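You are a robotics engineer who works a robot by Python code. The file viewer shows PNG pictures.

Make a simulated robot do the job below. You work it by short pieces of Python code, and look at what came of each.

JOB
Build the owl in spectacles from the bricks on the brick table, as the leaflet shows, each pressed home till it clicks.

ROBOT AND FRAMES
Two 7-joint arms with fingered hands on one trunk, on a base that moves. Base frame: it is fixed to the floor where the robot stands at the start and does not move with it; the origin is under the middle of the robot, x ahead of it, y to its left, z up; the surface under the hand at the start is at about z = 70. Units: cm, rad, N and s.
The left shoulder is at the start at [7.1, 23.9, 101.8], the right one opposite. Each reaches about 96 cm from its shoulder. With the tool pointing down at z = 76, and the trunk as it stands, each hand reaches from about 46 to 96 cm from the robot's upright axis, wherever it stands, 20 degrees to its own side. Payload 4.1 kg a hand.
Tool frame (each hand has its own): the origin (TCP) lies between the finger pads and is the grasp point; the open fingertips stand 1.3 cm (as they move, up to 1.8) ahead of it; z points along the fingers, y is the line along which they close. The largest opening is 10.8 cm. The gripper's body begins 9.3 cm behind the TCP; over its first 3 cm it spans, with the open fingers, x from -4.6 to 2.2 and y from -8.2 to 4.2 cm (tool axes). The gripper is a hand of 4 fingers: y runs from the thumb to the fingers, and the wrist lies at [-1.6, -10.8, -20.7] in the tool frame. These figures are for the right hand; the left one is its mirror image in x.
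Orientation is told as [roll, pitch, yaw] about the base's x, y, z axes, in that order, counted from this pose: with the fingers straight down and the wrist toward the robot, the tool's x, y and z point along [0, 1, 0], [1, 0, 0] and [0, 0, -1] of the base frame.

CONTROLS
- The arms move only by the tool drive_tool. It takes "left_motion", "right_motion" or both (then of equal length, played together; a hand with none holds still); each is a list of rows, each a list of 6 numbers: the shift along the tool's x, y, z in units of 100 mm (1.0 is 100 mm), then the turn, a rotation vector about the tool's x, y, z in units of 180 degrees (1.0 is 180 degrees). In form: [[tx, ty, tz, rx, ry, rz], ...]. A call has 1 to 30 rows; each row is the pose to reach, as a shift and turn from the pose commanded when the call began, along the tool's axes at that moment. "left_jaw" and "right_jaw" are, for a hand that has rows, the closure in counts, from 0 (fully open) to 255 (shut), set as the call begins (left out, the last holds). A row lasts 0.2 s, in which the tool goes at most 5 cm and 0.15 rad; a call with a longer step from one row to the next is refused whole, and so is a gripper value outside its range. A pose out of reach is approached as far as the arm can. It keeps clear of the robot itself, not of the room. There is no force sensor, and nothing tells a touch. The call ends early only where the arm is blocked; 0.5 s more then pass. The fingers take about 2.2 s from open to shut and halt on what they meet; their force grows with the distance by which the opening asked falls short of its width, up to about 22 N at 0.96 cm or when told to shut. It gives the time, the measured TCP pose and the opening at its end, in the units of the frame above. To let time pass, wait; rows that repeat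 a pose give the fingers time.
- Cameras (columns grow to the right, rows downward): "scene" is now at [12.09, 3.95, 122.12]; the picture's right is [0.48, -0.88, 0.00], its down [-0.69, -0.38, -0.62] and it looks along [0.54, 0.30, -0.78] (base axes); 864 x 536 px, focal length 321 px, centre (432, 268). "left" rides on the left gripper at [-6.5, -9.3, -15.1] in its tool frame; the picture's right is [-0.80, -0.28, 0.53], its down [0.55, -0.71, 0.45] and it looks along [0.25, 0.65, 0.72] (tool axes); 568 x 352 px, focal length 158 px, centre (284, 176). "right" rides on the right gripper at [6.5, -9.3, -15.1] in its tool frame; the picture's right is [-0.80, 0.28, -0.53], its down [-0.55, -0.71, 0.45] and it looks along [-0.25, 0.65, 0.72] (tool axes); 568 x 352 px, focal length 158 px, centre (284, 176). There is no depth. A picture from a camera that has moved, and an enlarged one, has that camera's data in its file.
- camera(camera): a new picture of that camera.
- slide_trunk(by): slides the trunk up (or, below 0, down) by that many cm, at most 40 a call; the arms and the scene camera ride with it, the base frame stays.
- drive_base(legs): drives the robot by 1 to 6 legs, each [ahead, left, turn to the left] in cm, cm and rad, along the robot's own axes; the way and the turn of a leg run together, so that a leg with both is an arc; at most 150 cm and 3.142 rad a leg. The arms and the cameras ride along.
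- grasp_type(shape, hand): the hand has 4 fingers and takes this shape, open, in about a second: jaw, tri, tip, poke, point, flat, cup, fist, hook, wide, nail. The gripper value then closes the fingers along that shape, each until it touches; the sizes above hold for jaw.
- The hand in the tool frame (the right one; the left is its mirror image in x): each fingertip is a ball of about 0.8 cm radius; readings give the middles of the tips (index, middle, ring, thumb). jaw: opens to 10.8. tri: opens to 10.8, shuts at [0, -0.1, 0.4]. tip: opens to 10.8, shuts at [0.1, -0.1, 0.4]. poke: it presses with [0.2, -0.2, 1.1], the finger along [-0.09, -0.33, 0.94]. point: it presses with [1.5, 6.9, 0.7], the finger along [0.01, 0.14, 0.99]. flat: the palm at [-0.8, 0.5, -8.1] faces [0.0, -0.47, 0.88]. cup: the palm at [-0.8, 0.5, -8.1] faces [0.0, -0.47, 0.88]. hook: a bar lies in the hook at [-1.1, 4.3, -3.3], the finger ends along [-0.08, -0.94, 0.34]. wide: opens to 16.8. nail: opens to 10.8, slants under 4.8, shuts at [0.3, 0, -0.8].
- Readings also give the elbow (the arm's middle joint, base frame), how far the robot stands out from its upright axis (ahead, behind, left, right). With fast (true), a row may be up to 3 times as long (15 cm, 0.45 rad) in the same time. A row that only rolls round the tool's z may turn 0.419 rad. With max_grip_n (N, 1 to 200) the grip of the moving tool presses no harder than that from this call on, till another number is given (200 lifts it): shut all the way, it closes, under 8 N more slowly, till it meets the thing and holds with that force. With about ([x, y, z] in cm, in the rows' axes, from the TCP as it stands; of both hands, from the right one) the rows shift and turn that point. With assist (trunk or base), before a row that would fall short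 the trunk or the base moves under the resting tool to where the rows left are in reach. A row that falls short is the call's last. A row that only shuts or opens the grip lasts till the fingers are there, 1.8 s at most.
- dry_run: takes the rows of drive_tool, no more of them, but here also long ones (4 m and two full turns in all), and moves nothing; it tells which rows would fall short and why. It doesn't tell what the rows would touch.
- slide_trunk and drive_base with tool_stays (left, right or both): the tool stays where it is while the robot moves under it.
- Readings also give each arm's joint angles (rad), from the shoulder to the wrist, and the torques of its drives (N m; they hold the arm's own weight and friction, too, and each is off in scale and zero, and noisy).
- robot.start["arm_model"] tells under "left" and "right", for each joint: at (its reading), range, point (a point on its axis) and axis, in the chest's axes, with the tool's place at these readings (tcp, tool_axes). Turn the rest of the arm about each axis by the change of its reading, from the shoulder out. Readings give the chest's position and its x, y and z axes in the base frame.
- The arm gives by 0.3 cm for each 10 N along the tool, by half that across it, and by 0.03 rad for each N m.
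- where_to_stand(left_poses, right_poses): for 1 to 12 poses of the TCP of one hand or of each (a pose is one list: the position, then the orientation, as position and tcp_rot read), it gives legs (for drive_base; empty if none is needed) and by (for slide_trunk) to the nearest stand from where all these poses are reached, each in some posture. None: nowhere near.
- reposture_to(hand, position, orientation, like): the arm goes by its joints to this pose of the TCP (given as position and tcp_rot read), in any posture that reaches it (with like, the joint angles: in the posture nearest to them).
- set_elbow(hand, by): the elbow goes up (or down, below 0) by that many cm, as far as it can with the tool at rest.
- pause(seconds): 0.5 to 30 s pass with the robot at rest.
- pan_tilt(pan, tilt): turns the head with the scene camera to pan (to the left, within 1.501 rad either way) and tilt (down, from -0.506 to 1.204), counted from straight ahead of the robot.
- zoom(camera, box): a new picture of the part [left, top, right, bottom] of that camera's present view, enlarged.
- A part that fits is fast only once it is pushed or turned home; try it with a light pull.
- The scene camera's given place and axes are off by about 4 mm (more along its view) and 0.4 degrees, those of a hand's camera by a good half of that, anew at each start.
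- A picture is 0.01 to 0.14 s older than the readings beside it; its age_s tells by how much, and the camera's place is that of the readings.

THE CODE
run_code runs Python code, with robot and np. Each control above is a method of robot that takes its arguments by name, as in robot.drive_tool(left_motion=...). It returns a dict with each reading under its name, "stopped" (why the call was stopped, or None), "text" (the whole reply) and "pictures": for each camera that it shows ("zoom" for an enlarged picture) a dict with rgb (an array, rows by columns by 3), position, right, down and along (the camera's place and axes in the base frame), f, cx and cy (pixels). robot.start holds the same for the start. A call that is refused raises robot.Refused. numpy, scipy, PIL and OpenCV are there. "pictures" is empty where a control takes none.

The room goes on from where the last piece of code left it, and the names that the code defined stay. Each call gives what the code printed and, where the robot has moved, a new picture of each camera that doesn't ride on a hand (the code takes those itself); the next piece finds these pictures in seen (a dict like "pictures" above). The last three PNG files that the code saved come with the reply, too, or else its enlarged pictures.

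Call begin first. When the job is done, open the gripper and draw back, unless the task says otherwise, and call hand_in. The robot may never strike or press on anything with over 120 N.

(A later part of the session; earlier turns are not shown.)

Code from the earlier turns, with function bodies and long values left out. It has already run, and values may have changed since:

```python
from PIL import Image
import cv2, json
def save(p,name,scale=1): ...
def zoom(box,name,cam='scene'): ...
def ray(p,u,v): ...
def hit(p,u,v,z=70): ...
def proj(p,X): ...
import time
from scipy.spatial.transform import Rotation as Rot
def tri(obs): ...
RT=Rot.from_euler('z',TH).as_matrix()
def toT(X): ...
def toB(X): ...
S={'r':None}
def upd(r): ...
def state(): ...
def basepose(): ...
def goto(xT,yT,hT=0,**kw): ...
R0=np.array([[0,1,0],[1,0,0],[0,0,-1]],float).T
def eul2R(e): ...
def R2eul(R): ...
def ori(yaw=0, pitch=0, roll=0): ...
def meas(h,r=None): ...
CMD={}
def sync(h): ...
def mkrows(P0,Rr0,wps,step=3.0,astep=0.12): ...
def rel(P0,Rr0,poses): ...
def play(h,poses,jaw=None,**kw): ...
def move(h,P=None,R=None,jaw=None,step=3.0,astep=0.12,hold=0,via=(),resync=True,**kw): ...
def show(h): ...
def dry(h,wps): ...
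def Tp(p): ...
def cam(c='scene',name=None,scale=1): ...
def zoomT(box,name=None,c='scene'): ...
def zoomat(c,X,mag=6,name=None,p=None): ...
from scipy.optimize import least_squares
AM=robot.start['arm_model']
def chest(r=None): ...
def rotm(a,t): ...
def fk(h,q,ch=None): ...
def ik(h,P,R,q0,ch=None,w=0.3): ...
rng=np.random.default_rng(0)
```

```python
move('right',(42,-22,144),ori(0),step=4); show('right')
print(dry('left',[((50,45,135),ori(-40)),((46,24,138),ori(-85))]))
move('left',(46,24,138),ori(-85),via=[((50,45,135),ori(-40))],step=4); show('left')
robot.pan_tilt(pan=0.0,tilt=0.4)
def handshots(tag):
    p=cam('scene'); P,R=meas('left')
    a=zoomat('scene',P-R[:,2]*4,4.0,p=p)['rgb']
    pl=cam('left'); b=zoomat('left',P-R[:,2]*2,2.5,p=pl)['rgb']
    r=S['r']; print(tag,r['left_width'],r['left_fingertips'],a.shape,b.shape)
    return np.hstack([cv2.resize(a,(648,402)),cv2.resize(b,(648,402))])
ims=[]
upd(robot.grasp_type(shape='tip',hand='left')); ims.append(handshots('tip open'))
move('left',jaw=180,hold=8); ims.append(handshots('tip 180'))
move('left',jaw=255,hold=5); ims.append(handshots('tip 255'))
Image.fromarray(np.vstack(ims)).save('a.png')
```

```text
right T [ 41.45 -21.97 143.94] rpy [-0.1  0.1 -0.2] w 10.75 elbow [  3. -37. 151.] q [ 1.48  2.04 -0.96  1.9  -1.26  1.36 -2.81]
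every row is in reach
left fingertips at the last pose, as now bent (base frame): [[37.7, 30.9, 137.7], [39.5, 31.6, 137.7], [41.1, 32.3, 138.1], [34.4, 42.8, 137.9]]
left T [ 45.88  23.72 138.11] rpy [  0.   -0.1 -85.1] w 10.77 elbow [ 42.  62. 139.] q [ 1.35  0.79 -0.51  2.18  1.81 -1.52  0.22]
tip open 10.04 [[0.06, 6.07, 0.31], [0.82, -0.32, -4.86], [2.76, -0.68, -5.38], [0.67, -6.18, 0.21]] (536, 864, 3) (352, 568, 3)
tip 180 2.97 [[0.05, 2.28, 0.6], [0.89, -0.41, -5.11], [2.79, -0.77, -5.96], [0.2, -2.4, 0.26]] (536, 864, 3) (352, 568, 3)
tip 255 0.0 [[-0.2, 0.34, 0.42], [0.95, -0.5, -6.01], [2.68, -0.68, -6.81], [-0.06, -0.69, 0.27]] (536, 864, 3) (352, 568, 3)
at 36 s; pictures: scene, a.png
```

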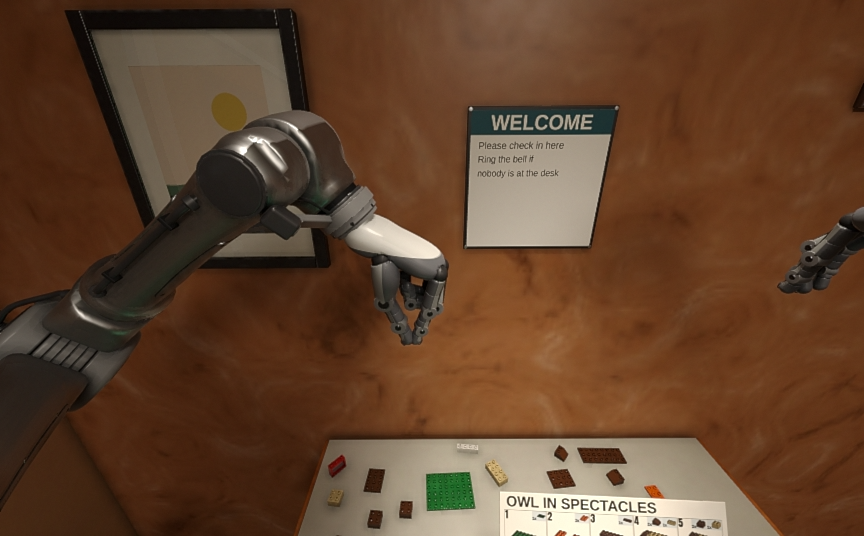

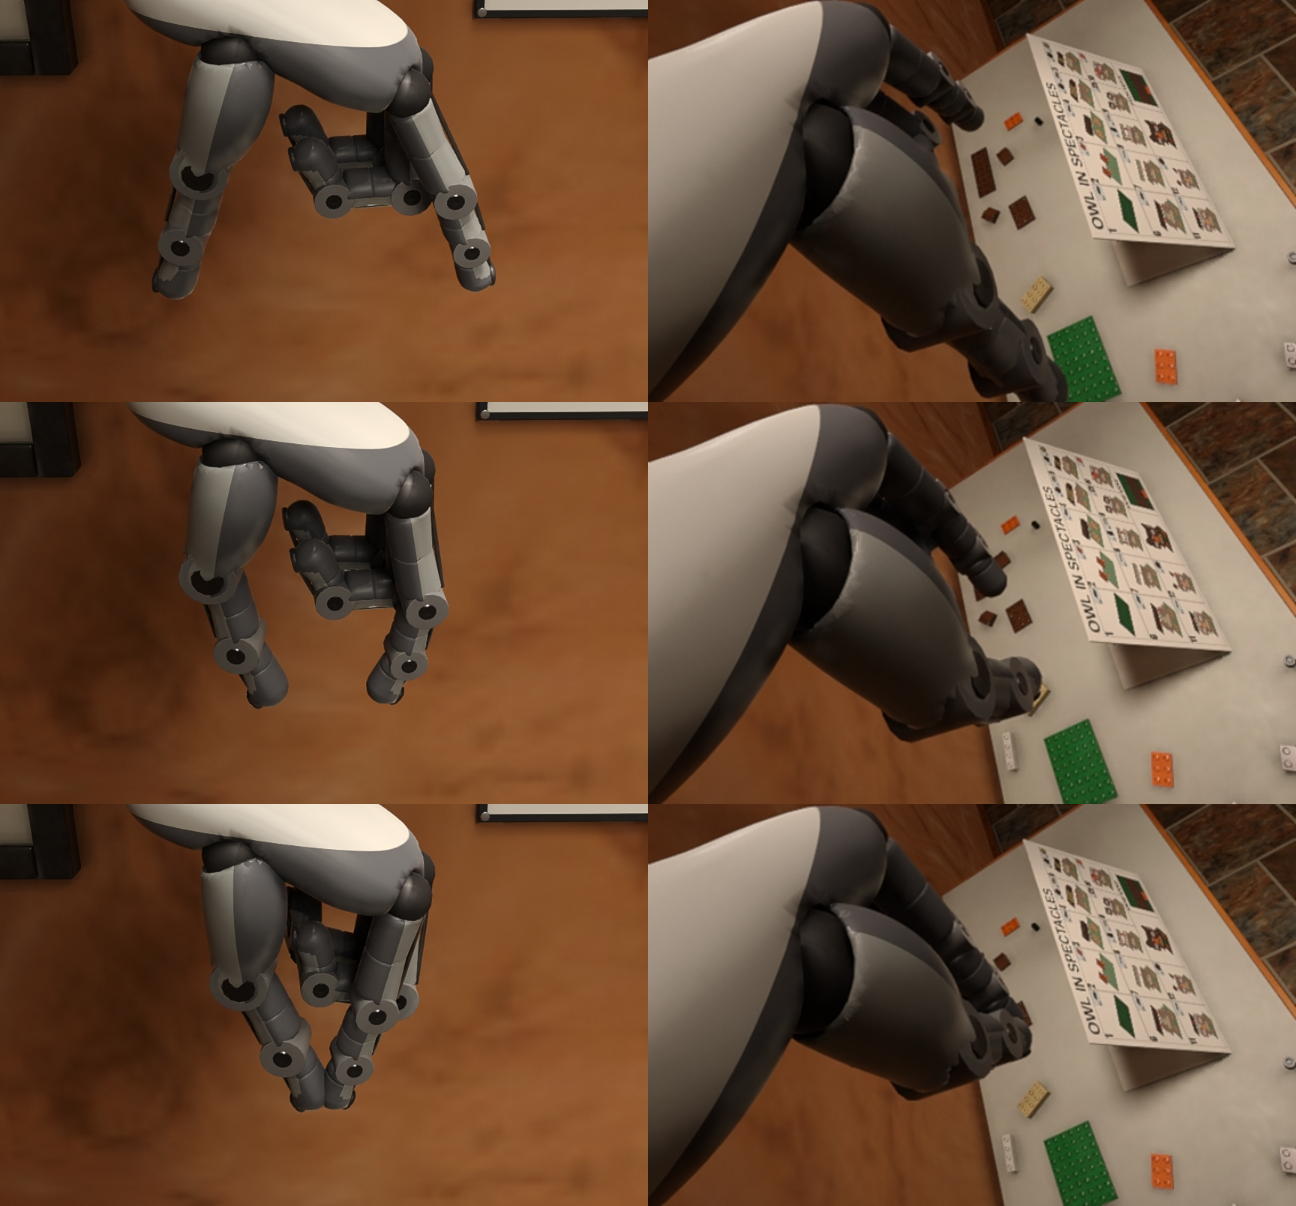

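```python
ims=[];TAB={}
for sh in ['nail','tip','tri','jaw']:
    upd(robot.grasp_type(shape=sh,hand='left')); TAB[sh]=[]
    for j in [0,90,120,140,160,180,200,220,240,255]:
        move('left',jaw=j,hold=4,resync=False); r=S['r']
        TAB[sh].append((j,r['left_width'],np.array(r['left_fingertips'])))
        print(sh,j,r['left_width'],r['left_fingertips'])
        if (sh=='nail' and j in (140,180,220)):
            p=cam('scene'); P,R=meas('left'); ims.append(zoomat('scene',P-R[:,2]*1,8,p=p)['rgb'])
        if (sh=='tri' and j in (180,)):
            p=cam('scene'); P,R=meas('left'); ims.append(zoomat('scene',P-R[:,2]*1,8,p=p)['rgb'])
ims=[cv2.resize(i,(648,402)) for i in ims]
Image.fromarray(np.vstack([np.hstack(ims[:2]),np.hstack(ims[2:])])).save('a.png')
```

```text
nail 0 10.47 [[-0.04, 6.07, 0.39], [0.88, -0.4, -5.09], [2.76, -0.84, -6.03], [0.72, -6.03, 0.17]]
nail 90 6.99 [[-0.01, 4.29, 0.32], [0.88, -0.4, -5.09], [2.76, -0.84, -6.03], [0.39, -4.23, 0.22]]
nail 120 5.75 [[-0.05, 3.57, -0.31], [0.88, -0.4, -5.09], [2.66, -0.77, -5.92], [0.34, -3.69, -0.41]]
nail 140 4.85 [[0.03, 3.2, -0.7], [0.88, -0.4, -5.09], [2.77, -0.78, -5.95], [0.21, -3.28, -0.88]]
nail 160 4.1 [[-0.08, 2.83, -0.78], [0.88, -0.4, -5.09], [2.68, -0.81, -5.94], [0.16, -2.89, -0.96]]
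nail 180 3.16 [[-0.16, 2.34, -0.8], [0.88, -0.4, -5.09], [2.73, -0.79, -5.97], [-0.01, -2.37, -0.86]]
nail 200 2.31 [[-0.22, 2.02, -0.73], [0.88, -0.4, -5.09], [2.64, -0.8, -6.02], [0.02, -1.98, -0.85]]
nail 220 1.62 [[-0.2, 1.46, -0.7], [0.88, -0.4, -5.09], [2.71, -0.79, -6.03], [-0.05, -1.54, -0.85]]
nail 240 0.65 [[-0.25, 1.03, -0.77], [0.88, -0.4, -5.09], [2.71, -0.79, -6.03], [-0.19, -1.21, -0.98]]
nail 255 0.01 [[-0.42, 0.51, -0.78], [0.91, -0.42, -6.1], [2.77, -0.71, -6.83], [-0.3, -0.54, -0.96]]
tip 0 10.53 [[-0.06, 6.06, 0.26], [1.01, -0.41, -5.09], [2.66, -0.76, -6.06], [0.74, -6.16, 0.23]]
tip 90 7.05 [[-0.1, 4.19, 0.43], [0.9, -0.41, -5.15], [2.66, -0.76, -6.06], [0.46, -4.38, 0.37]]
tip 120 5.93 [[-0.06, 3.63, 0.39], [0.9, -0.41, -5.15], [2.7, -0.71, -6.06], [0.46, -3.68, 0.23]]
tip 140 4.89 [[-0.02, 3.16, 0.44], [0.89, -0.46, -4.98], [2.8, -0.8, -5.95], [0.39, -3.3, 0.29]]
tip 160 3.49 [[0.02, 2.69, 0.44], [0.85, -0.38, -5.09], [2.74, -0.85, -5.99], [0.15, -2.79, 0.39]]
tip 180 2.92 [[0.0, 2.29, 0.51], [0.85, -0.38, -5.09], [2.74, -0.85, -5.99], [0.02, -2.42, 0.36]]
tip 200 2.25 [[-0.06, 2.05, 0.45], [0.85, -0.38, -5.09], [2.74, -0.85, -5.99], [0.09, -2.08, 0.39]]
tip 220 1.32 [[-0.08, 1.38, 0.44], [0.85, -0.38, -5.09], [2.74, -0.85, -5.99], [-0.02, -1.56, 0.35]]
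tip 240 0.59 [[-0.16, 1.1, 0.47], [0.85, -0.38, -5.09], [2.71, -0.77, -5.85], [0.01, -1.18, 0.32]]
tip 255 0.02 [[-0.21, 0.22, 0.39], [0.92, -0.4, -6.12], [2.69, -0.59, -6.86], [-0.08, -0.62, 0.33]]
tri 0 10.54 [[-0.91, 6.02, 0.47], [0.96, 6.22, 0.42], [2.77, -0.59, -6.01], [0.65, -6.07, 0.19]]
tri 90 7.18 [[-0.9, 4.28, 0.54], [0.85, 4.26, 0.41], [2.7, -0.83, -5.9], [0.48, -4.32, 0.3]]
tri 120 5.71 [[-0.98, 3.71, 0.37], [0.85, 3.62, 0.4], [2.74, -0.67, -5.98], [0.44, -3.69, 0.33]]
tri 140 4.97 [[-0.85, 3.18, 0.38], [0.97, 3.22, 0.41], [2.69, -0.83, -5.96], [0.3, -3.13, 0.27]]
tri 160 3.81 [[-0.88, 2.8, 0.44], [1.0, 2.71, 0.48], [2.69, -0.83, -5.96], [0.23, -2.83, 0.29]]
tri 180 3.03 [[-0.91, 2.3, 0.43], [0.89, 2.32, 0.44], [2.69, -0.83, -5.96], [0.15, -2.32, 0.32]]
tri 200 2.38 [[-0.88, 1.91, 0.4], [0.87, 1.82, 0.46], [2.75, -0.79, -5.99], [0.11, -1.96, 0.33]]
tri 220 1.43 [[-0.85, 1.53, 0.52], [0.9, 1.43, 0.4], [2.67, -0.69, -5.91], [-0.02, -1.56, 0.23]]
tri 240 0.65 [[-0.96, 1.01, 0.43], [0.91, 1.1, 0.39], [2.7, -0.68, -5.92], [0.05, -1.19, 0.33]]
tri 255 0.02 [[-1.33, 0.61, 0.52], [1.02, -0.67, -0.16], [2.71, -0.66, -6.93], [-0.35, 0.3, 0.1]]
jaw 0 10.59 [[-0.92, 6.1, 0.33], [0.97, 6.23, 0.39], [2.87, 6.19, 0.09], [0.68, -6.04, 0.19]]
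jaw 90 7.09 [[-0.89, 4.32, 0.38], [0.98, 4.27, 0.37], [2.8, 4.39, 0.07], [0.41, -4.19, 0.37]]
jaw 120 5.69 [[-0.88, 3.56, 0.43], [1.02, 3.6, 0.43], [2.75, 3.81, 0.15], [0.27, -3.58, 0.31]]
jaw 140 4.88 [[-0.9, 3.19, 0.38], [1.02, 3.22, 0.39], [2.83, 3.31, 0.17], [0.22, -3.23, 0.25]]
jaw 160 3.85 [[-0.94, 2.84, 0.38], [0.89, 2.82, 0.35], [2.84, 2.82, 0.09], [0.23, -2.78, 0.32]]
jaw 180 3.26 [[-0.9, 2.41, 0.51], [0.99, 2.35, 0.36], [2.82, 2.42, 0.09], [0.23, -2.5, 0.28]]
jaw 200 2.14 [[-0.93, 1.96, 0.55], [0.95, 1.89, 0.42], [2.83, 1.97, 0.1], [0.12, -1.99, 0.32]]
jaw 220 1.4 [[-0.82, 1.38, 0.34], [1.02, 1.44, 0.39], [2.75, 1.46, 0.0], [0.02, -1.65, 0.3]]
jaw 240 0.66 [[-0.98, 1.11, 0.43], [0.96, 1.09, 0.43], [2.8, 1.08, 0.05], [-0.11, -1.1, 0.28]]
jaw 255 0.0 [[-0.95, 0.94, 0.6], [1.06, -0.29, 0.0], [2.69, 0.33, 0.1], [-0.32, 0.24, 0.01]]
at 106 s; pictures: scene, a.png
```

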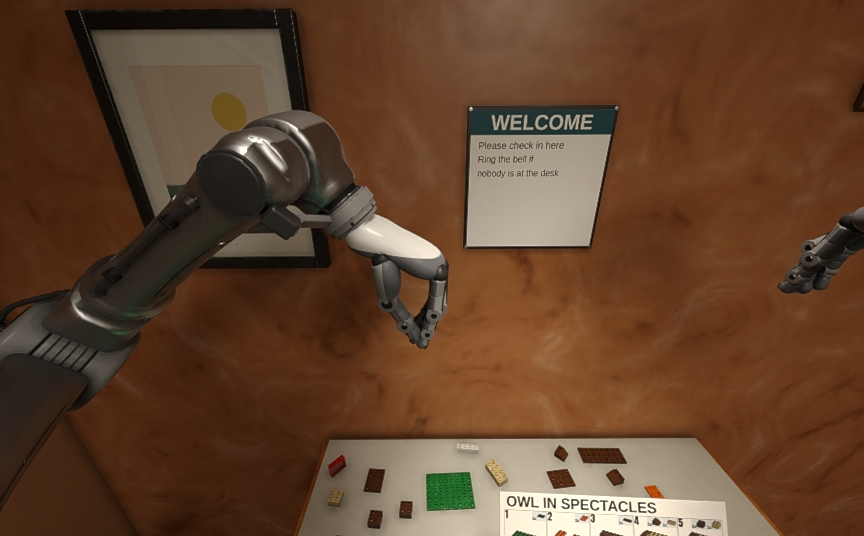

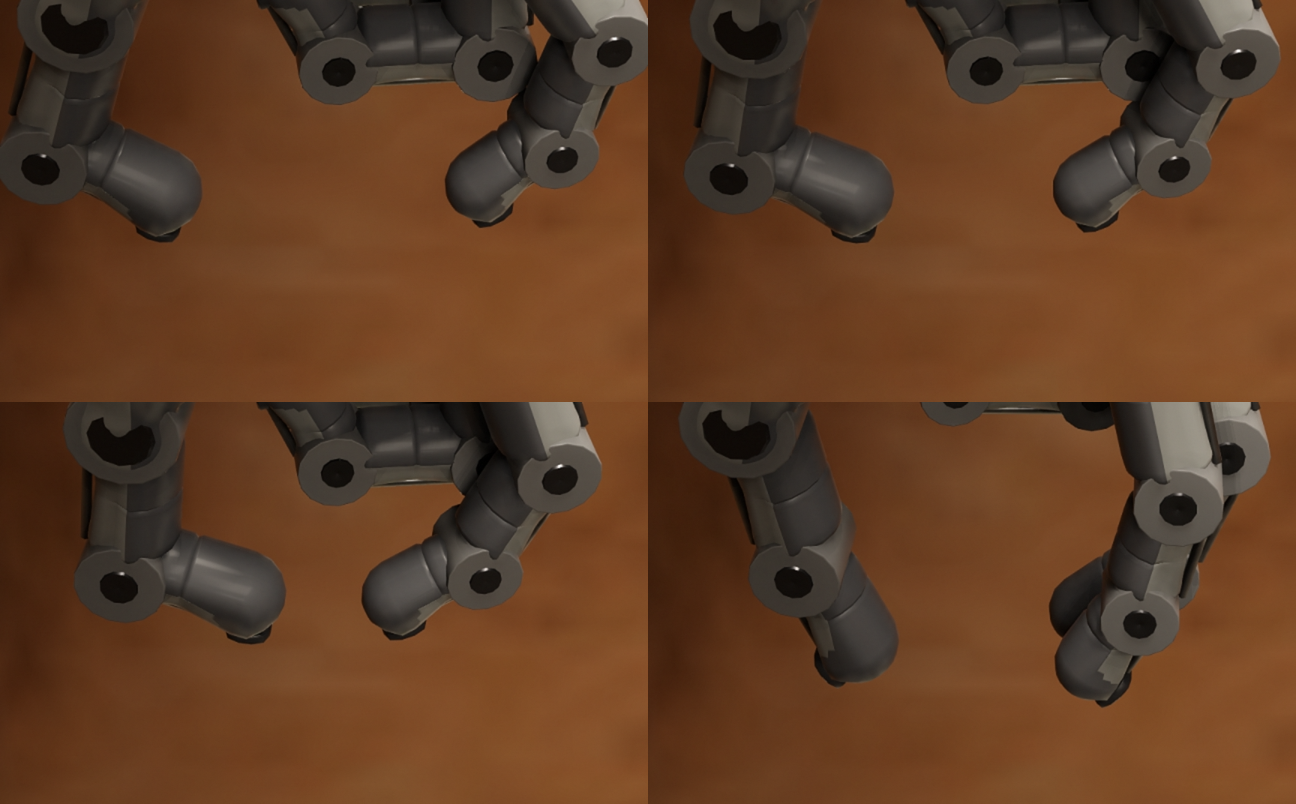

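```python
upd(robot.grasp_type(shape='tip',hand='left'))
move('left',(55,36,134),ori(-30),jaw=140,step=4)
upd(robot.slide_trunk(by=-28)); show('left'); show('right')
goto(2,22)
print(dry('left',[((62,26,95),ori(-20)),((68,20,82),ori(0))]))
move('left',(68,20,82),ori(0),via=[((62,26,95),ori(-20))]); show('left')
robot.pan_tilt(pan=0.0,tilt=0.8)
pl=cam('left','a.png',1.5)
z=zoomat('left',[70.7,17,70.6],2.5,'b.png',p=pl); print(z['f'],z['rgb'].shape)
z=zoomat('left',[70.7,17,70.6],6,'c.png',p=pl); print(z['f'],z['rgb'].shape)
```

```text
left T [ 54.69  35.97 105.98] rpy [ -0.1   0.1 -30. ] w 4.9 elbow [ 36.  71. 110.] q [ 1.22  1.04 -0.61  2.27  1.35 -1.59  0.88]
right T [ 41.4  -21.99 115.89] rpy [ 0.   0.1 -0.2] w 10.75 elbow [  3. -37. 124.] q [ 1.51  2.05 -0.99  1.91 -1.27  1.36 -2.81]
base T [ 2.616 22.277  0.001]
every row is in reach
left fingertips at the last pose, as now bent (base frame): [[61.7, 40.9, 81.5], [58.0, 40.6, 86.9], [57.1, 42.2, 87.9], [55.6, 39.2, 81.6]]
left T [67.96 20.11 81.79] rpy [ 0.2  0.1 -0.4] w 4.93 elbow [46. 54. 96.] q [ 1.12  0.46 -1.14  1.83  0.57 -1.62  1.43]
394.1 (352, 568, 3)
943.9 (352, 568, 3)
at 118 s; pictures: scene, a.png, b.png, c.png
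```

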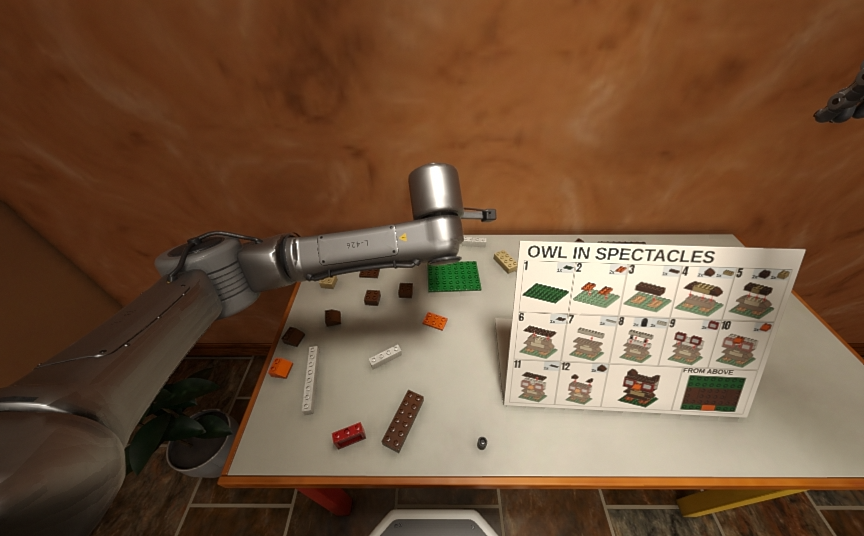

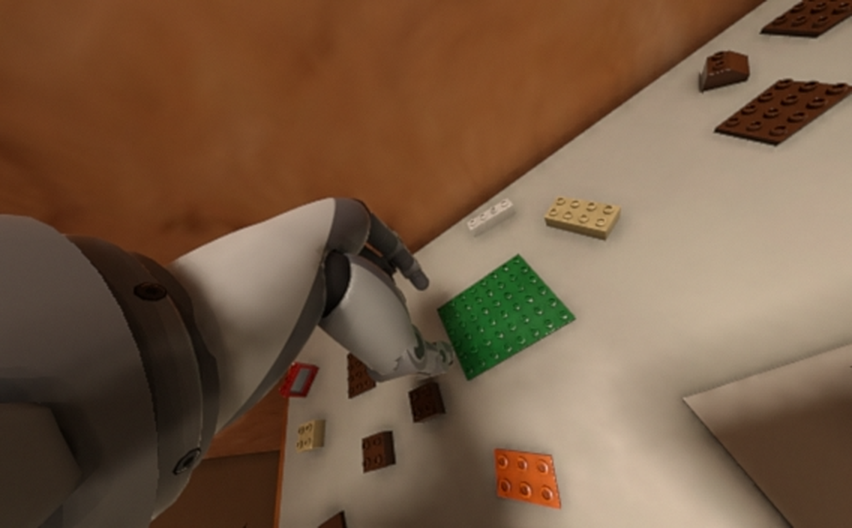

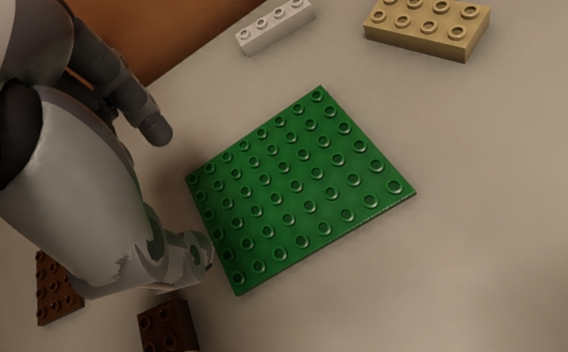

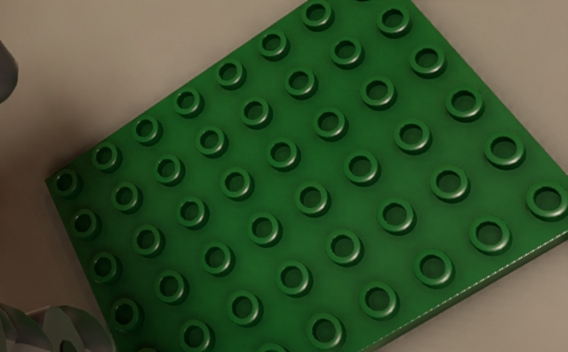

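```python
src=r'''
from scipy.ndimage import map_coordinates, gaussian_filter
G=dict(pitch=1.6,hb=1.92,hp=0.64,hs=0.34,ro=0.48,ri=0.3,lip=0.4,cl=0.01)
def T4(P=(0,0,0),R=np.eye(3)):
    M=np.eye(4);M[:3,:3]=R;M[:3,3]=P;return M
def Rz(d): return Rot.from_euler('z',d,degrees=True).as_matrix()
def flat(x,y,z,yaw): return T4((x,y,z),Rz(yaw))
def app(M,X): return np.asarray(X,float)@M[:3,:3].T+M[:3,3]
def inv(M): return np.linalg.inv(M)
def yawof(M): return np.degrees(np.arctan2(M[1,0],M[0,0]))
def desc(M):
    e=Rot.from_matrix(M[:3,:3]).as_euler('xyz',degrees=True); return 'pos %s rpy %s'%(M[:3,3].round(3),e.round(2))
class Part:
    def __init__(s,kind,nx,ny,h,g=None):
        g=g or G; s.kind,s.nx,s.ny=kind,nx,ny; pt=g['pitch']
        s.h=h={'b':g['hb'],'p':g['hp'],'w':2*g['hb']}.get(h,h)
        a=nx*pt/2-g['cl'];b=ny*pt/2-g['cl']; s.a,s.b=a,b
        P=[];Tn=[];N1=[];N2=[];K=[]
        def edge(p,q,n1,n2,k=0):
            p=np.array(p,float);q=np.array(q,float);L=np.linalg.norm(q-p);n=max(2,int(L/0.12))
            for t in np.linspace(0.1/L,1-0.1/L,n): P.append(p+(q-p)*t);Tn.append((q-p)/L);N1.append(n1);N2.append(n2);K.append(k)
        def circ(c,r,n,k,n1=(0,0,1),rad=False):
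            for t in np.arange(n)*2*np.pi/n:
                d=np.array([np.cos(t),np.sin(t),0]);P.append(np.array(c)+r*d);Tn.append((-d[1],d[0],0));N1.append(n1);N2.append(d if rad else n1);K.append(k)
        if kind=='round':
            s.r=r=g.get('rr',0.78); circ((0,0,h),r,40,0,rad=True); circ((0,0,g.get('rfoot',0.0)),r,40,3,n1=(0,0,-1),rad=True)
            s.planes=[(np.array([np.cos(t),np.sin(t),0]),r) for t in np.arange(12)*np.pi/6]+[(np.array([0,0,1.]),h),(np.array([0,0,-1.]),0)]
        else:
            prof=[(-b,0),(b,0),(b,h),(-b,h)] if kind!='slope' else [(-b,0),(b,0),(b,h),(b-pt+g['cl'],h),(-b,g['lip'])]
            m=len(prof);ns=[];s.planes=[(np.array([1.,0,0]),a),(np.array([-1.,0,0]),a)]
            for i in range(m):
                (y0,z0),(y1,z1)=prof[i],prof[(i+1)%m];n=np.array([0,z1-z0,-(y1-y0)]);n/=np.linalg.norm(n);ns.append(n);s.planes.append((n,n@np.array([0,y0,z0])))
            for i in range(m):
                (y0,z0),(y1,z1)=prof[i],prof[(i+1)%m]
                edge((-a,y0,z0),(a,y0,z0),ns[i],ns[i-1],3 if z0==0 else 0)
                for sx in (-1,1): edge((sx*a,y0,z0),(sx*a,y1,z1),ns[i],(sx,0,0),3 if z0==0 and z1==0 else 0)
        s.studs=[((i-(nx-1)/2)*pt,(j-(ny-1)/2)*pt,h+g['hs']) for i in range(nx) for j in range(ny) if kind!='slope' or j==ny-1]
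        for c in s.studs: circ(c,g['ro'],14,1); circ(c,g['ri'],10,2)
        s.P,s.T,s.N1,s.N2,s.K=[np.array(v,float) for v in (P,Tn,N1,N2,K)]
        s.PN=np.array([p[0] for p in s.planes]);s.PD=np.array([p[1] for p in s.planes]); s.g=g
    def blocks(s,M,o,X,eps=0.03,studs=True):
        Mi=inv(M);o=app(Mi,o);X=app(Mi,X);d=o-X
        num=(s.PD-eps)[None]-X@s.PN.T;den=d@s.PN.T
        with np.errstate(all='ignore'):
            t=num/den
        t1=np.where(den>1e-9,t,np.inf).min(1);t0=np.where(den<-1e-9,t,-np.inf).max(1)
        out=(np.maximum(t0,0)<np.minimum(t1,1))&~((np.abs(den)<=1e-9)&(num<0)).any(1)
        if studs:
            C=np.array(s.studs)[:,:2]
            for zz in (s.h+s.g['hs']-0.02,s.h+s.g['hs']*0.5,s.h+0.03):
                with np.errstate(all='ignore'): t=(zz-X[:,2])/d[:,2]
                Q=X[:,:2]+d[:,:2]*t[:,None]
                out|=(t>0)&(t<1)&(np.linalg.norm(Q[:,None]-C[None],axis=2).min(1)<s.g['ro']+0.03)
        return out
def capblock(o,X,caps):
    out=np.zeros(len(X),bool);d=o-X;L=np.linalg.norm(d,axis=1);d=d/L[:,None]
    for c,r in caps:
        w=c-X;t=np.clip((w*d).sum(1),0,L);out|=np.linalg.norm(w-d*t[:,None],axis=1)<r
    return out
def prep(p):
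    if 'F' not in p:
        f=np.sqrt(np.asarray(p['rgb'],float)+4)*8
        p['F']=np.stack([gaussian_filter(f[...,c],0.7) for c in range(3)])
    return p['F']
def visible(p,part,M,occ=(),kinds=None):
    o=np.array(p['position']);X=app(M,part.P);d=(o-X)@M[:3,:3];d/=np.linalg.norm(d,axis=1)[:,None]
    v=((part.N1*d).sum(1)>0.03)|((part.N2*d).sum(1)>0.03)
    uv=proj(p,X);H,W=p['rgb'].shape[:2]
    v&=(uv[:,0]>4)&(uv[:,0]<W-5)&(uv[:,1]>4)&(uv[:,1]<H-5)&((X-o)@p['along']>1)
    if kinds is not None: v&=np.isin(part.K,kinds)
    i=np.where(v)[0]
    if len(i): i=i[~part.blocks(M,o,X[i])]
    for q,Mq in occ:
        if len(i) and (q is not part or not np.allclose(Mq,M)): i=i[~q.blocks(Mq,o,X[i],eps=0.03)]
    if len(i) and p.get('caps'): i=i[~capblock(o,X[i],p['caps'])]
    return i
def normals(p,X,Tw):
    uv=proj(p,X);t=proj(p,X+0.01*Tw)-uv;t/=np.linalg.norm(t,axis=1)[:,None]+1e-12
    return uv,t,np.stack([-t[:,1],t[:,0]],1)
def gradprof(p,uv,t,n,ds):
    F=prep(p);pr=0
    dd=np.r_[ds[0]-1,ds[0]-0.5,ds,ds[-1]+0.5,ds[-1]+1]
    for k in (-1,0,1):
        Q=uv[:,None]+n[:,None]*dd[None,:,None]+t[:,None]*k-0.5
        pr=pr+np.stack([map_coordinates(F[c],[Q[...,1],Q[...,0]],order=1,mode='nearest') for c in range(3)],-1)/3
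    return np.linalg.norm(pr[:,4:]-pr[:,:-4],axis=2)/2
def measure(p,part,M,i,rngcm):
    X=app(M,part.P[i]);uv,t,n=normals(p,X,part.T[i]@M[:3,:3].T)
    sc=p['f']/np.mean((X-p['position'])@p['along']);R=max(2.0,rngcm*sc)
    ds=np.arange(-np.ceil(R),np.ceil(R)+0.01,0.5);g=gradprof(p,uv,t,n,ds)
    pk=np.zeros_like(g,bool);pk[:,1:-1]=(g[:,1:-1]>=g[:,:-2])&(g[:,1:-1]>g[:,2:])
    sco=np.where(pk,np.minimum(g,8)**0.7*np.exp(-0.5*(ds/(0.6*R))**2),0);k=np.clip(sco.argmax(1),1,len(ds)-2);a=np.arange(len(i))
    g0,g1,g2=g[a,k-1],g[a,k],g[a,k+1];off=np.clip(0.5*(g0-g2)/(g0-2*g1+g2-1e-9),-1,1)*0.5
    w=np.where(sco.max(1)>0,np.clip((g1-0.8)/3,0,1),0)
    return uv+n*(ds[k]+off)[:,None],n,w,sc
def fit(fn,x0,rngs=(0.25,0.15,0.08,0.06,0.05),prior=None,verbose=False):
    # fn(x)-> list of (pic,part,M,occ,kinds); prior(x)-> extra residuals (unit sigma)
    x=np.array(x0,float)
    for rg in rngs:
        ms=[]
        for p,part,M,occ,kinds in fn(x):
            i=visible(p,part,M,occ,kinds)
            ms.append((i,)+measure(p,part,M,i,rg) if len(i)>3 else None)
        def res(x):
            o=[((proj(it[0],app(it[2],it[1].P[m[0]]))-m[1])*m[2]).sum(1)/m[4] for it,m in zip(fn(x),ms) if m is not None]
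            return np.concatenate(o)
        W=np.concatenate([m[3] for m in ms if m is not None])
        for it in range(4):
            r=res(x);J=np.stack([(res(x+1e-3*e)-r)/1e-3 for e in np.eye(len(x))],1)
            w=W/(1+(r/(rg*0.35))**2)/0.08**2
            A=J.T@(J*w[:,None]);b=J.T@(w*r)
            if prior is not None:
                rp=prior(x);Jp=np.stack([(prior(x+1e-3*e)-rp)/1e-3 for e in np.eye(len(x))],1);A=A+Jp.T@Jp;b=b+Jp.T@rp
            x=x-np.linalg.solve(A+1e-6*np.eye(len(x)),b)
    r=res(x);info=dict(n=len(r),good=float((W*(np.abs(r)<0.03)).sum()/len(r)),rms=float(np.sqrt((W*r**2).sum()/W.sum())),sd=np.sqrt(np.diag(np.linalg.inv(A+1e-6*np.eye(len(x))))))
    return x,info
def tensor(p,sig):
    key='ten%.1f'%sig
    if key not in p:
        F=prep(p);gy,gx=np.gradient(F,axis=(1,2));a,b,c=(gx*gx).sum(0),(gx*gy).sum(0),(gy*gy).sum(0)
        m=a+c;s_=1/(m+6.0)
        p[key]=[gaussian_filter(v*s_,sig) for v in (a-c,2*b)]
    return p[key]
def score(p,part,Ms,M0,occ=(),kinds=None,sigcm=0.05,maxn=400):
    i=visible(p,part,M0,occ,kinds)
    if len(i)<4: return np.zeros(len(Ms))
    if len(i)>maxn: i=i[np.linspace(0,len(i)-1,maxn).astype(int)]
    sc=p['f']/((M0[:3,3]-p['position'])@p['along']);A,B=tensor(p,max(0.6,round(sigcm*sc*2)/2))
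    Ms=np.array(Ms);X=np.einsum('mij,nj->mni',Ms[:,:3,:3],part.P[i])+Ms[:,None,:3,3];Tw=np.einsum('mij,nj->mni',Ms[:,:3,:3],part.T[i])
    uv=proj(p,X);t=proj(p,X+0.01*Tw)-uv;th=2*np.arctan2(t[...,1],t[...,0])
    c=[uv[...,1]-0.5,uv[...,0]-0.5]
    v=-(map_coordinates(A,c,order=1)*np.cos(th)+map_coordinates(B,c,order=1)*np.sin(th))
    w=np.where((part.K[i]==0)|(part.K[i]==3),1.0,0.6)
    return (v*w).sum(1)/w.sum()
def overlay(p,items,scale=1.5,occ=None,col=(0,255,255)):
    im=np.asarray(p['rgb']).astype(float); im=(255*(im/255)**0.7).astype(np.uint8)
    im=cv2.resize(im,None,fx=scale,fy=scale,interpolation=cv2.INTER_CUBIC)
    for it in items:
        part,M=it[:2];c=it[2] if len(it)>2 else col
        i=visible(p,part,M,occ if occ is not None else [x[:2] for x in items])
        for u,v in proj(p,app(M,part.P[i])): cv2.circle(im,(int(round((u*scale-0.5)*16)),int(round((v*scale-0.5)*16))),10,c,-1,cv2.LINE_AA,4)
    return im
def sv(im,name): Image.fromarray(im).save(name)
def grid(ims,nc=2,w=648):
    h=int(w*ims[0].shape[0]/ims[0].shape[1]);ims=[cv2.resize(np.asarray(i),(w,h),interpolation=cv2.INTER_AREA if i.shape[1]>w else cv2.INTER_CUBIC) for i in ims]
    while len(ims)%nc: ims.append(np.zeros_like(ims[0]))
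    return np.vstack([np.hstack(ims[k:k+nc]) for k in range(0,len(ims),nc)])
'''
open('vis.py','w').write(src); exec(src)
zb=zoomat('left',[70.7,17,70.6],2.5,p=pl)
C=np.array([hit(zb,u,v,70.6) for u,v in [(321,86),(416,192),(236,294),(186,178)]]);print(C, [np.linalg.norm(C[i]-C[i-1]) for i in range(4)])
GP=Part('box',8,6,'p')
c=C.mean(0); d=(C[0]-C[3])+(C[1]-C[2]); yw=np.degrees(np.arctan2(d[1],d[0]))
fn=lambda x:[(zb,GP,T4(x[:3],Rot.from_euler('xyz',x[3:6],degrees=True).as_matrix()),(),None)]
x,info=fit(fn,[c[0],c[1],70,0,0,yw]);print(x,info)
fn=lambda x:[(z,GP,T4(x[:3],Rot.from_euler('xyz',x[3:6],degrees=True).as_matrix()),(),None)]
x,info=fit(fn,x);print(x,info)
sv(overlay(z,[(GP,fn(x)[0][2])],2.2),'a.png')
```

```text
[[75.329 11.267 70.6  ]
 [65.805 10.849 70.6  ]
 [65.405 23.582 70.6  ]
 [74.829 23.919 70.6  ]] [np.float64(12.66161642623968), np.float64(9.533327514514482), np.float64(12.739833806333847), np.float64(9.429412461367962)]
[ 70.325  17.423  70.147   0.146  -0.026 -87.741] {'n': 1638, 'good': 0.49371134345420287, 'rms': 0.0334772130023157, 'sd': array([0.011, 0.006, 0.024, 0.217, 0.22 , 0.079])}
[ 70.289  17.42   70.229  -0.434  -0.043 -87.712] {'n': 1298, 'good': 0.6771821282417838, 'rms': 0.022137652938263034, 'sd': array([0.014, 0.006, 0.03 , 0.226, 0.219, 0.082])}
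at 118 s; pictures: a.png
```

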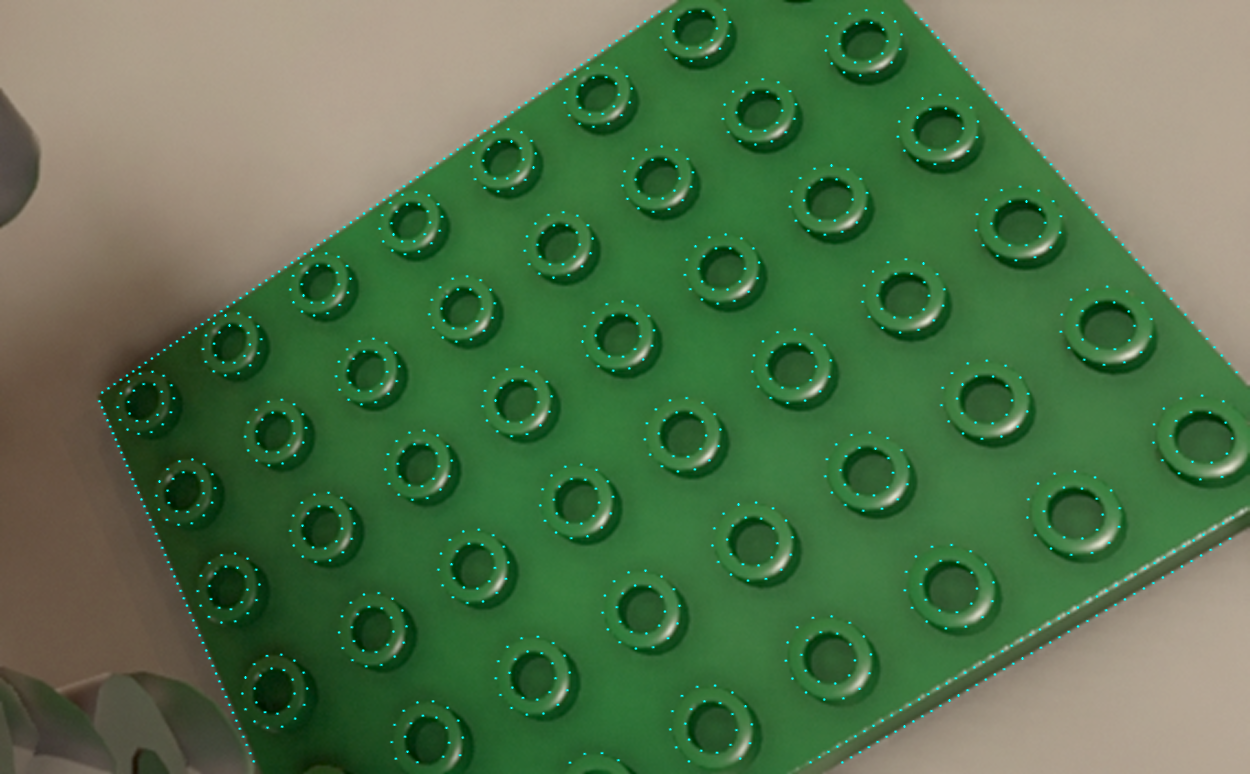

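```python
def toolM(h='left',r=None):
    P,R=meas(h,r); return T4(P,R)
def handcaps(h='left',r=None,pad=0.1):
    r=r or S['r']; ft=np.array(r[h+'_fingertips']); sh=r[h+'_shape']; M=toolM(h,r); caps=[]
    def chain(pts):
        for (a,ra),(b,rb) in zip(pts[:-1],pts[1:]):
            for t in np.linspace(0,1,5): caps.append((app(M,np.array(a)*(1-t)+np.array(b)*t),ra*(1-t)+rb*t+pad))
    th=ft[3]; w=-th[1]
    if sh=='nail' and w<3.5: chain([(th,0.9),(th+[0,-2.2,-0.8],1.1),(th+[0,-2.2,-4],1.4),((0.5,-3.7,-8.5),2.0)])
    else: chain([(th,0.9),(th+[0,-1.7+0.3*w,-1.9],1.1),(th+[0,-3.2+0.6*w,-4.8],1.4),((0.5,-3.7,-8.5),2.0)])
    for k in range(3):
        f=ft[k]
        if f[2]<-3: chain([(f,0.9),(f+[0,1,2],1.0),(f+[0,3.5,2],1.0)]); continue
        w=f[1]
        if sh=='nail' and w<3.5: chain([(f,0.85),(f+[0,1.6,-0.9],0.95),(f+[0,2.6,-3],1.0),((f[0],2.7,-8.3),1.2)])
        else: chain([(f,0.85),(f+[0,1.3-0.25*w,-1.6],0.95),(f+[0,2.6-0.55*w,-3.7],1.0),((f[0],2.7,-8.3),1.2)])
    return caps
def camM(p):
    r,d,a=[np.array(p[k],float) for k in ('right','down','along')]
    U,_,V=np.linalg.svd(np.stack([r,d,a],1)); return T4(p['position'],U@V)
def withM(p,M):
    prep(p); q=dict(p); q['position']=M[:3,3];q['right']=M[:3,0];q['down']=M[:3,1];q['along']=M[:3,2]; return q
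GM=flat(70.3,17.42,70.2,-87.7)
CAL=[]
poses=[((68,20,82),ori(0)),((72,24,78),ori(0)),((74,21,76),ori(-30)),((73,17,79),ori(-60)),((75,14,77),ori(-88)),((72,17,86),ori(-45,-15,0)),((72,22,80),ori(-20,0,15)),((73,23,78),ori(-10,-20,0)),((69,25,80),ori(25)),((70,22,77),ori(0))]
print(dry('left',poses))
```

```text
every row is in reach
left fingertips at the last pose, as now bent (base frame): [[63.1, 43.3, 76.7], [59.4, 43.1, 82.1], [58.4, 44.6, 83.1], [56.9, 41.6, 76.8]]
at 118 s; pictures: scene
```

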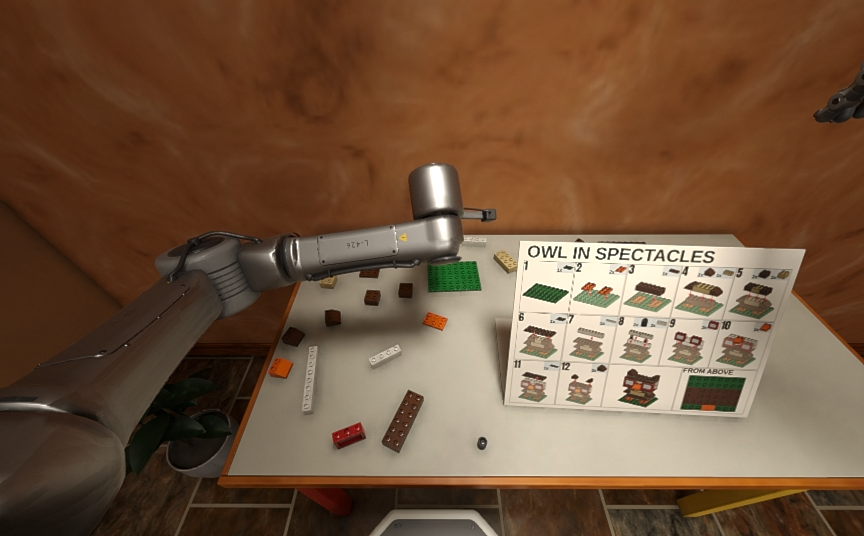

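```python
def snap(h,X,mag=4,name=None):
    p0=cam(h); p=zoomat(h,X,mag,name,p=p0); p['caps']=handcaps('left'); p['tool']=toolM('left'); return p
for P,R in poses:
    move('left',P,R,hold=2)
    p=snap('left',[70.3,17.4,70.9],3.2); CAL.append(p)
show('left')
ims=[]
for p in CAL:
    fn=lambda x:[(p,GP,T4(x[:3],Rot.from_euler('xyz',x[3:6],degrees=True).as_matrix()),(),None)]
    x,info=fit(fn,[70.3,17.42,70.2,0,0,-87.7],rngs=(0.3,0.25,0.15,0.08,0.06,0.05)); p['x']=x
    print(x,round(info['good'],2),info['n'],'cam in tool',desc(inv(p['tool'])@camM(p)))
    ims.append(overlay(p,[(GP,fn(x)[0][2])],1.14))
sv(grid(ims[1:9:2]),'a.png')
```

```text
left T [69.9  21.94 76.87] rpy [-0.1 -0.2 -0.2] w 4.93 elbow [44. 54. 91.] q [ 0.98  0.42 -1.08  1.74  0.44 -1.55  1.31]
[ 70.2    17.35   69.997   0.01    0.072 -87.694] 0.58 1594 cam in tool pos [ -6.236  -9.366 -15.13 ] rpy [  31.92  -32.09 -160.54]
[ 70.276  17.301  69.958  -0.413  -0.09  -87.757] 0.62 1592 cam in tool pos [ -6.311  -9.175 -15.028] rpy [  32.02  -32.19 -160.54]
[ 70.162  17.3    70.018  -0.642  -0.399 -87.904] 0.55 1462 cam in tool pos [ -6.381  -9.456 -15.27 ] rpy [  31.72  -32.15 -160.41]
[ 70.248  17.379  70.124  -0.479   0.382 -87.677] 0.64 1576 cam in tool pos [ -6.345  -9.559 -15.149] rpy [  32.    -32.23 -160.51]
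[ 70.14   17.426  70.063  -2.203  -0.163 -87.826] 0.54 1375 cam in tool pos [ -6.599  -9.464 -15.163] rpy [  31.97  -32.2  -160.48]
[ 70.305  17.304  70.031  -0.245   0.509 -87.593] 0.59 1561 cam in tool pos [ -6.175  -9.226 -15.282] rpy [  31.85  -32.12 -160.46]
[ 70.151  17.299  70.165  -4.297  -1.009 -88.37 ] 0.31 1587 cam in tool pos [ -6.336  -9.522 -15.181] rpy [  31.96  -32.04 -160.43]
[ 70.331  17.308  69.942  -1.906  -1.048 -88.167] 0.34 1477 cam in tool pos [ -6.501  -9.31  -15.266] rpy [  31.73  -32.08 -160.51]
[ 70.216  17.415  70.102  -0.703   0.015 -87.759] 0.63 1638 cam in tool pos [ -6.379  -9.255 -15.175] rpy [  31.89  -32.39 -160.42]
[ 70.244  17.376  70.04   -0.104   0.141 -87.664] 0.62 1584 cam in tool pos [ -6.207  -9.316 -15.221] rpy [  31.8   -32.1  -160.43]
at 134 s; pictures: scene, a.png
```

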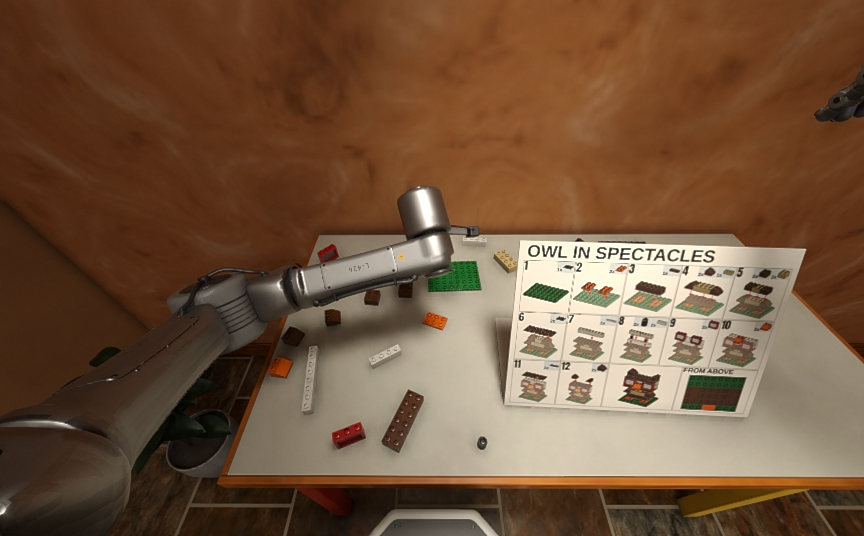

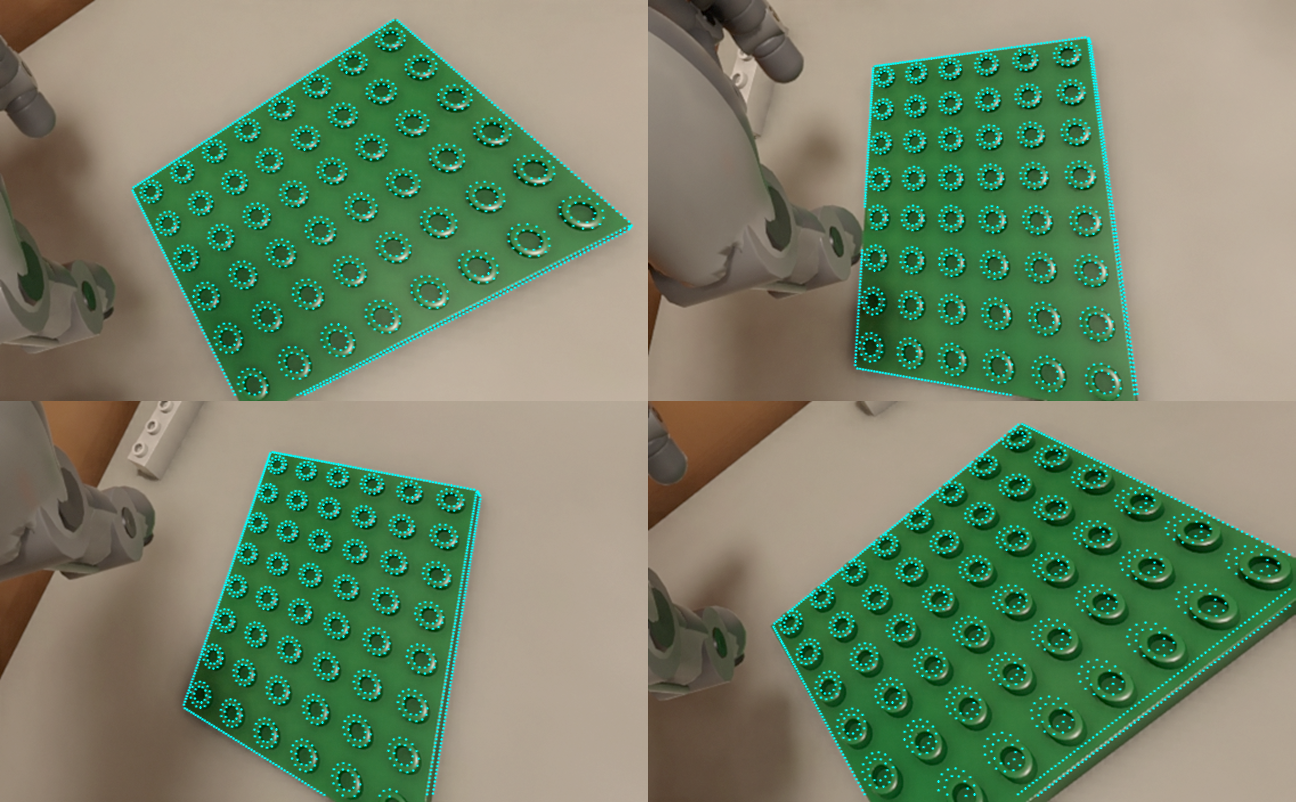

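```python
def eM(x): return T4(x[:3],Rot.from_euler('xyz',x[3:6],degrees=True).as_matrix())
def Mx(M): return np.r_[M[:3,3],Rot.from_matrix(M[:3,:3]).as_euler('xyz',degrees=True)]
def coarse(p,items,M0,rxy=0.6,ryaw=2,dyaw=1,dxy=0.1,occ=(),dz=(0,),sig=0.06):
    # items: list of (part, M_rel); search flat offsets
    g=np.arange(-rxy,rxy+1e-6,dxy);best=(-9,None)
    for yw in np.arange(-ryaw,ryaw+1e-6,dyaw):
        Mc=M0@T4(R=Rz(yw));Ms=[T4((a,b,c))@Mc for a in g for b in g for c in dz]
        oc=list(occ)+[(q,Mc@Mr) for q,Mr in items];tot=0;nn=0
        for q,Mr in items:
            n=len(visible(p,q,Mc@Mr,oc))
            if n>8: tot=tot+min(n,400)*score(p,q,[m@Mr for m in Ms],Mc@Mr,oc,sigcm=sig,maxn=250);nn+=min(n,400)
        if nn==0: continue
        tot=tot/nn;k=np.argmax(tot)
        if tot[k]>best[0]: best=(tot[k],Ms[k])
    return best[1],best[0]
def refine(ps,items,M0,sz=0.15,st=0.25,rngs=(0.15,0.1,0.07,0.05,0.05),occ=(),z0=None,t0=(0,0)):
    if isinstance(ps,dict): ps=[ps]
    x0=Mx(M0); z0=x0[2] if z0 is None else z0
    def fn(x):
        M=eM(x);oc=[(q,M@Mr) for q,Mr in items]
        return [(p,q,Mq,oc+list(occ),None) for p in ps for q,Mq in oc]
    x,info=fit(fn,x0,rngs,prior=lambda x:np.array([(x[2]-z0)/sz,(x[3]-t0[0])/st,(x[4]-t0[1])/st]))
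    return eM(x),info
I4=np.eye(4)
t=time.time()
for p in CAL:
    M,sc=coarse(p,[(GP,I4)],flat(70.25,17.35,70.05,-87.7),0.5,0); M,info=refine(p,[(GP,I4)],M,0.3,0.5); p['M']=M
    print(desc(M),round(sc,2),round(info['good'],2))
print(time.time()-t)
# geometry fit
def geo_res(gv,keys):
    g=dict(G);g.update(zip(keys,gv));return Part('box',8,6,'p',g)
keys=['hp','hs','ro','ri','cl'];gv=np.array([G[k] for k in keys])
for p in CAL[:10:2]+[CAL[7]]:
    cache={}
    def fn(x):
        k=tuple(np.round(x[6:],6))
        if k not in cache:
            g=dict(G);g.update(zip(keys[:4],x[6:]));cache[k]=Part('box',8,6,'p',g)
        return [(p,cache[k],eM(x),(),None)]
    x0=np.r_[Mx(p['M']),gv[:4]]
    try:
        x,info=fit(fn,x0,(0.12,0.08,0.06,0.05),prior=lambda x:(x[6:]-gv[:4])/0.2);print(x,round(info['good'],2))
    except Exception as e: print('err',e)
```

```text
pos [70.201 17.349 69.997] rpy [  0.04   0.02 -87.71] 0.63 0.58
pos [70.276 17.281 69.959] rpy [ -0.25   0.23 -87.67] 0.6 0.63
pos [70.118 17.286 70.09 ] rpy [ -0.22   0.42 -87.51] 0.61 0.68
pos [70.251 17.376 70.118] rpy [ -0.3    0.24 -87.69] 0.62 0.64
pos [70.124 17.333 70.057] rpy [ -0.17  -0.31 -87.85] 0.63 0.62
pos [70.308 17.302 70.029] rpy [ -0.14   0.33 -87.63] 0.64 0.59
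pos [70.073 17.234 70.016] rpy [ -0.1    0.08 -87.72] 0.6 0.6
pos [70.13  17.28  70.077] rpy [ -0.15   0.03 -87.63] 0.55 0.54
pos [70.219 17.415 70.091] rpy [ -0.48  -0.05 -87.75] 0.61 0.63
pos [70.245 17.376 70.038] rpy [ -0.08   0.09 -87.68] 0.6 0.62
2.8772101402282715
err index 1908 is out of bounds for axis 0 with size 1908
err index 1908 is out of bounds for axis 0 with size 1908
[ 70.129  17.342  69.98    0.007  -0.286 -87.797   0.64    0.448   0.454   0.3  ] 0.78
err index 1908 is out of bounds for axis 0 with size 1908
err index 1908 is out of bounds for axis 0 with size 1908
err index 1908 is out of bounds for axis 0 with size 1908
at 134 s; pictures: none, as the robot has not moved
```

```python
src=src.replace("n=max(2,int(L/0.12))","n=3 if L<1.1 else (12 if L<2.6 else int(round(L/1.6))*12)")
open('vis.py','w').write(src); exec(src); GP=Part('box',8,6,'p')
def geofit(ps,spec,M,keys,rngs=(0.12,0.08,0.06,0.05),st=0.3):
    gv=np.array([G.get(k,0) for k in keys]);cache={}
    def fn(x):
        k=tuple(np.round(x[6:],6))
        if k not in cache:
            g=dict(G);g.update(zip(keys,x[6:]));cache[k]=Part(*spec,g)
        return [(p,cache[k],eM(x),(),None) for p in ps]
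    x,info=fit(fn,np.r_[Mx(M),gv],rngs,prior=lambda x:np.r_[(x[6:]-gv)/0.2,x[3:5]/st]);return x,info,fn(x)[0]
G.update(hs=0.42,ro=0.455)
for p in CAL:
    x,info,it=geofit([p],('box',8,6,'p'),p['M'],['hp','hs','ro','ri']);print(x,round(info['good'],2))
```

```text
[ 70.171  17.338  70.138   0.097   0.128 -87.683   0.479   0.438   0.449   0.294] 0.81
[ 70.266  17.289  70.062   0.139   0.057 -87.676   0.505   0.414   0.439   0.306] 0.86
[ 70.108  17.293  70.206   0.077   0.073 -87.584   0.484   0.409   0.443   0.304] 0.85
[ 70.239  17.385  70.272   0.196   0.116 -87.68    0.42    0.439   0.442   0.301] 0.83
[ 70.124  17.348  70.002   0.007  -0.116 -87.767   0.64    0.445   0.455   0.3  ] 0.78
[ 70.286  17.307  70.166   0.096   0.128 -87.685   0.469   0.42    0.448   0.298] 0.84
[ 70.041  17.228  70.16    0.088   0.143 -87.699   0.494   0.412   0.444   0.299] 0.85
[ 70.101  17.284  70.144   0.018   0.009 -87.615   0.528   0.427   0.453   0.293] 0.85
[ 70.204  17.402  70.228   0.081   0.206 -87.743   0.47    0.438   0.435   0.306] 0.86
[ 70.219  17.366  70.178   0.167   0.167 -87.654   0.485   0.415   0.444   0.3  ] 0.86
at 134 s; pictures: none, as the robot has not moved
```

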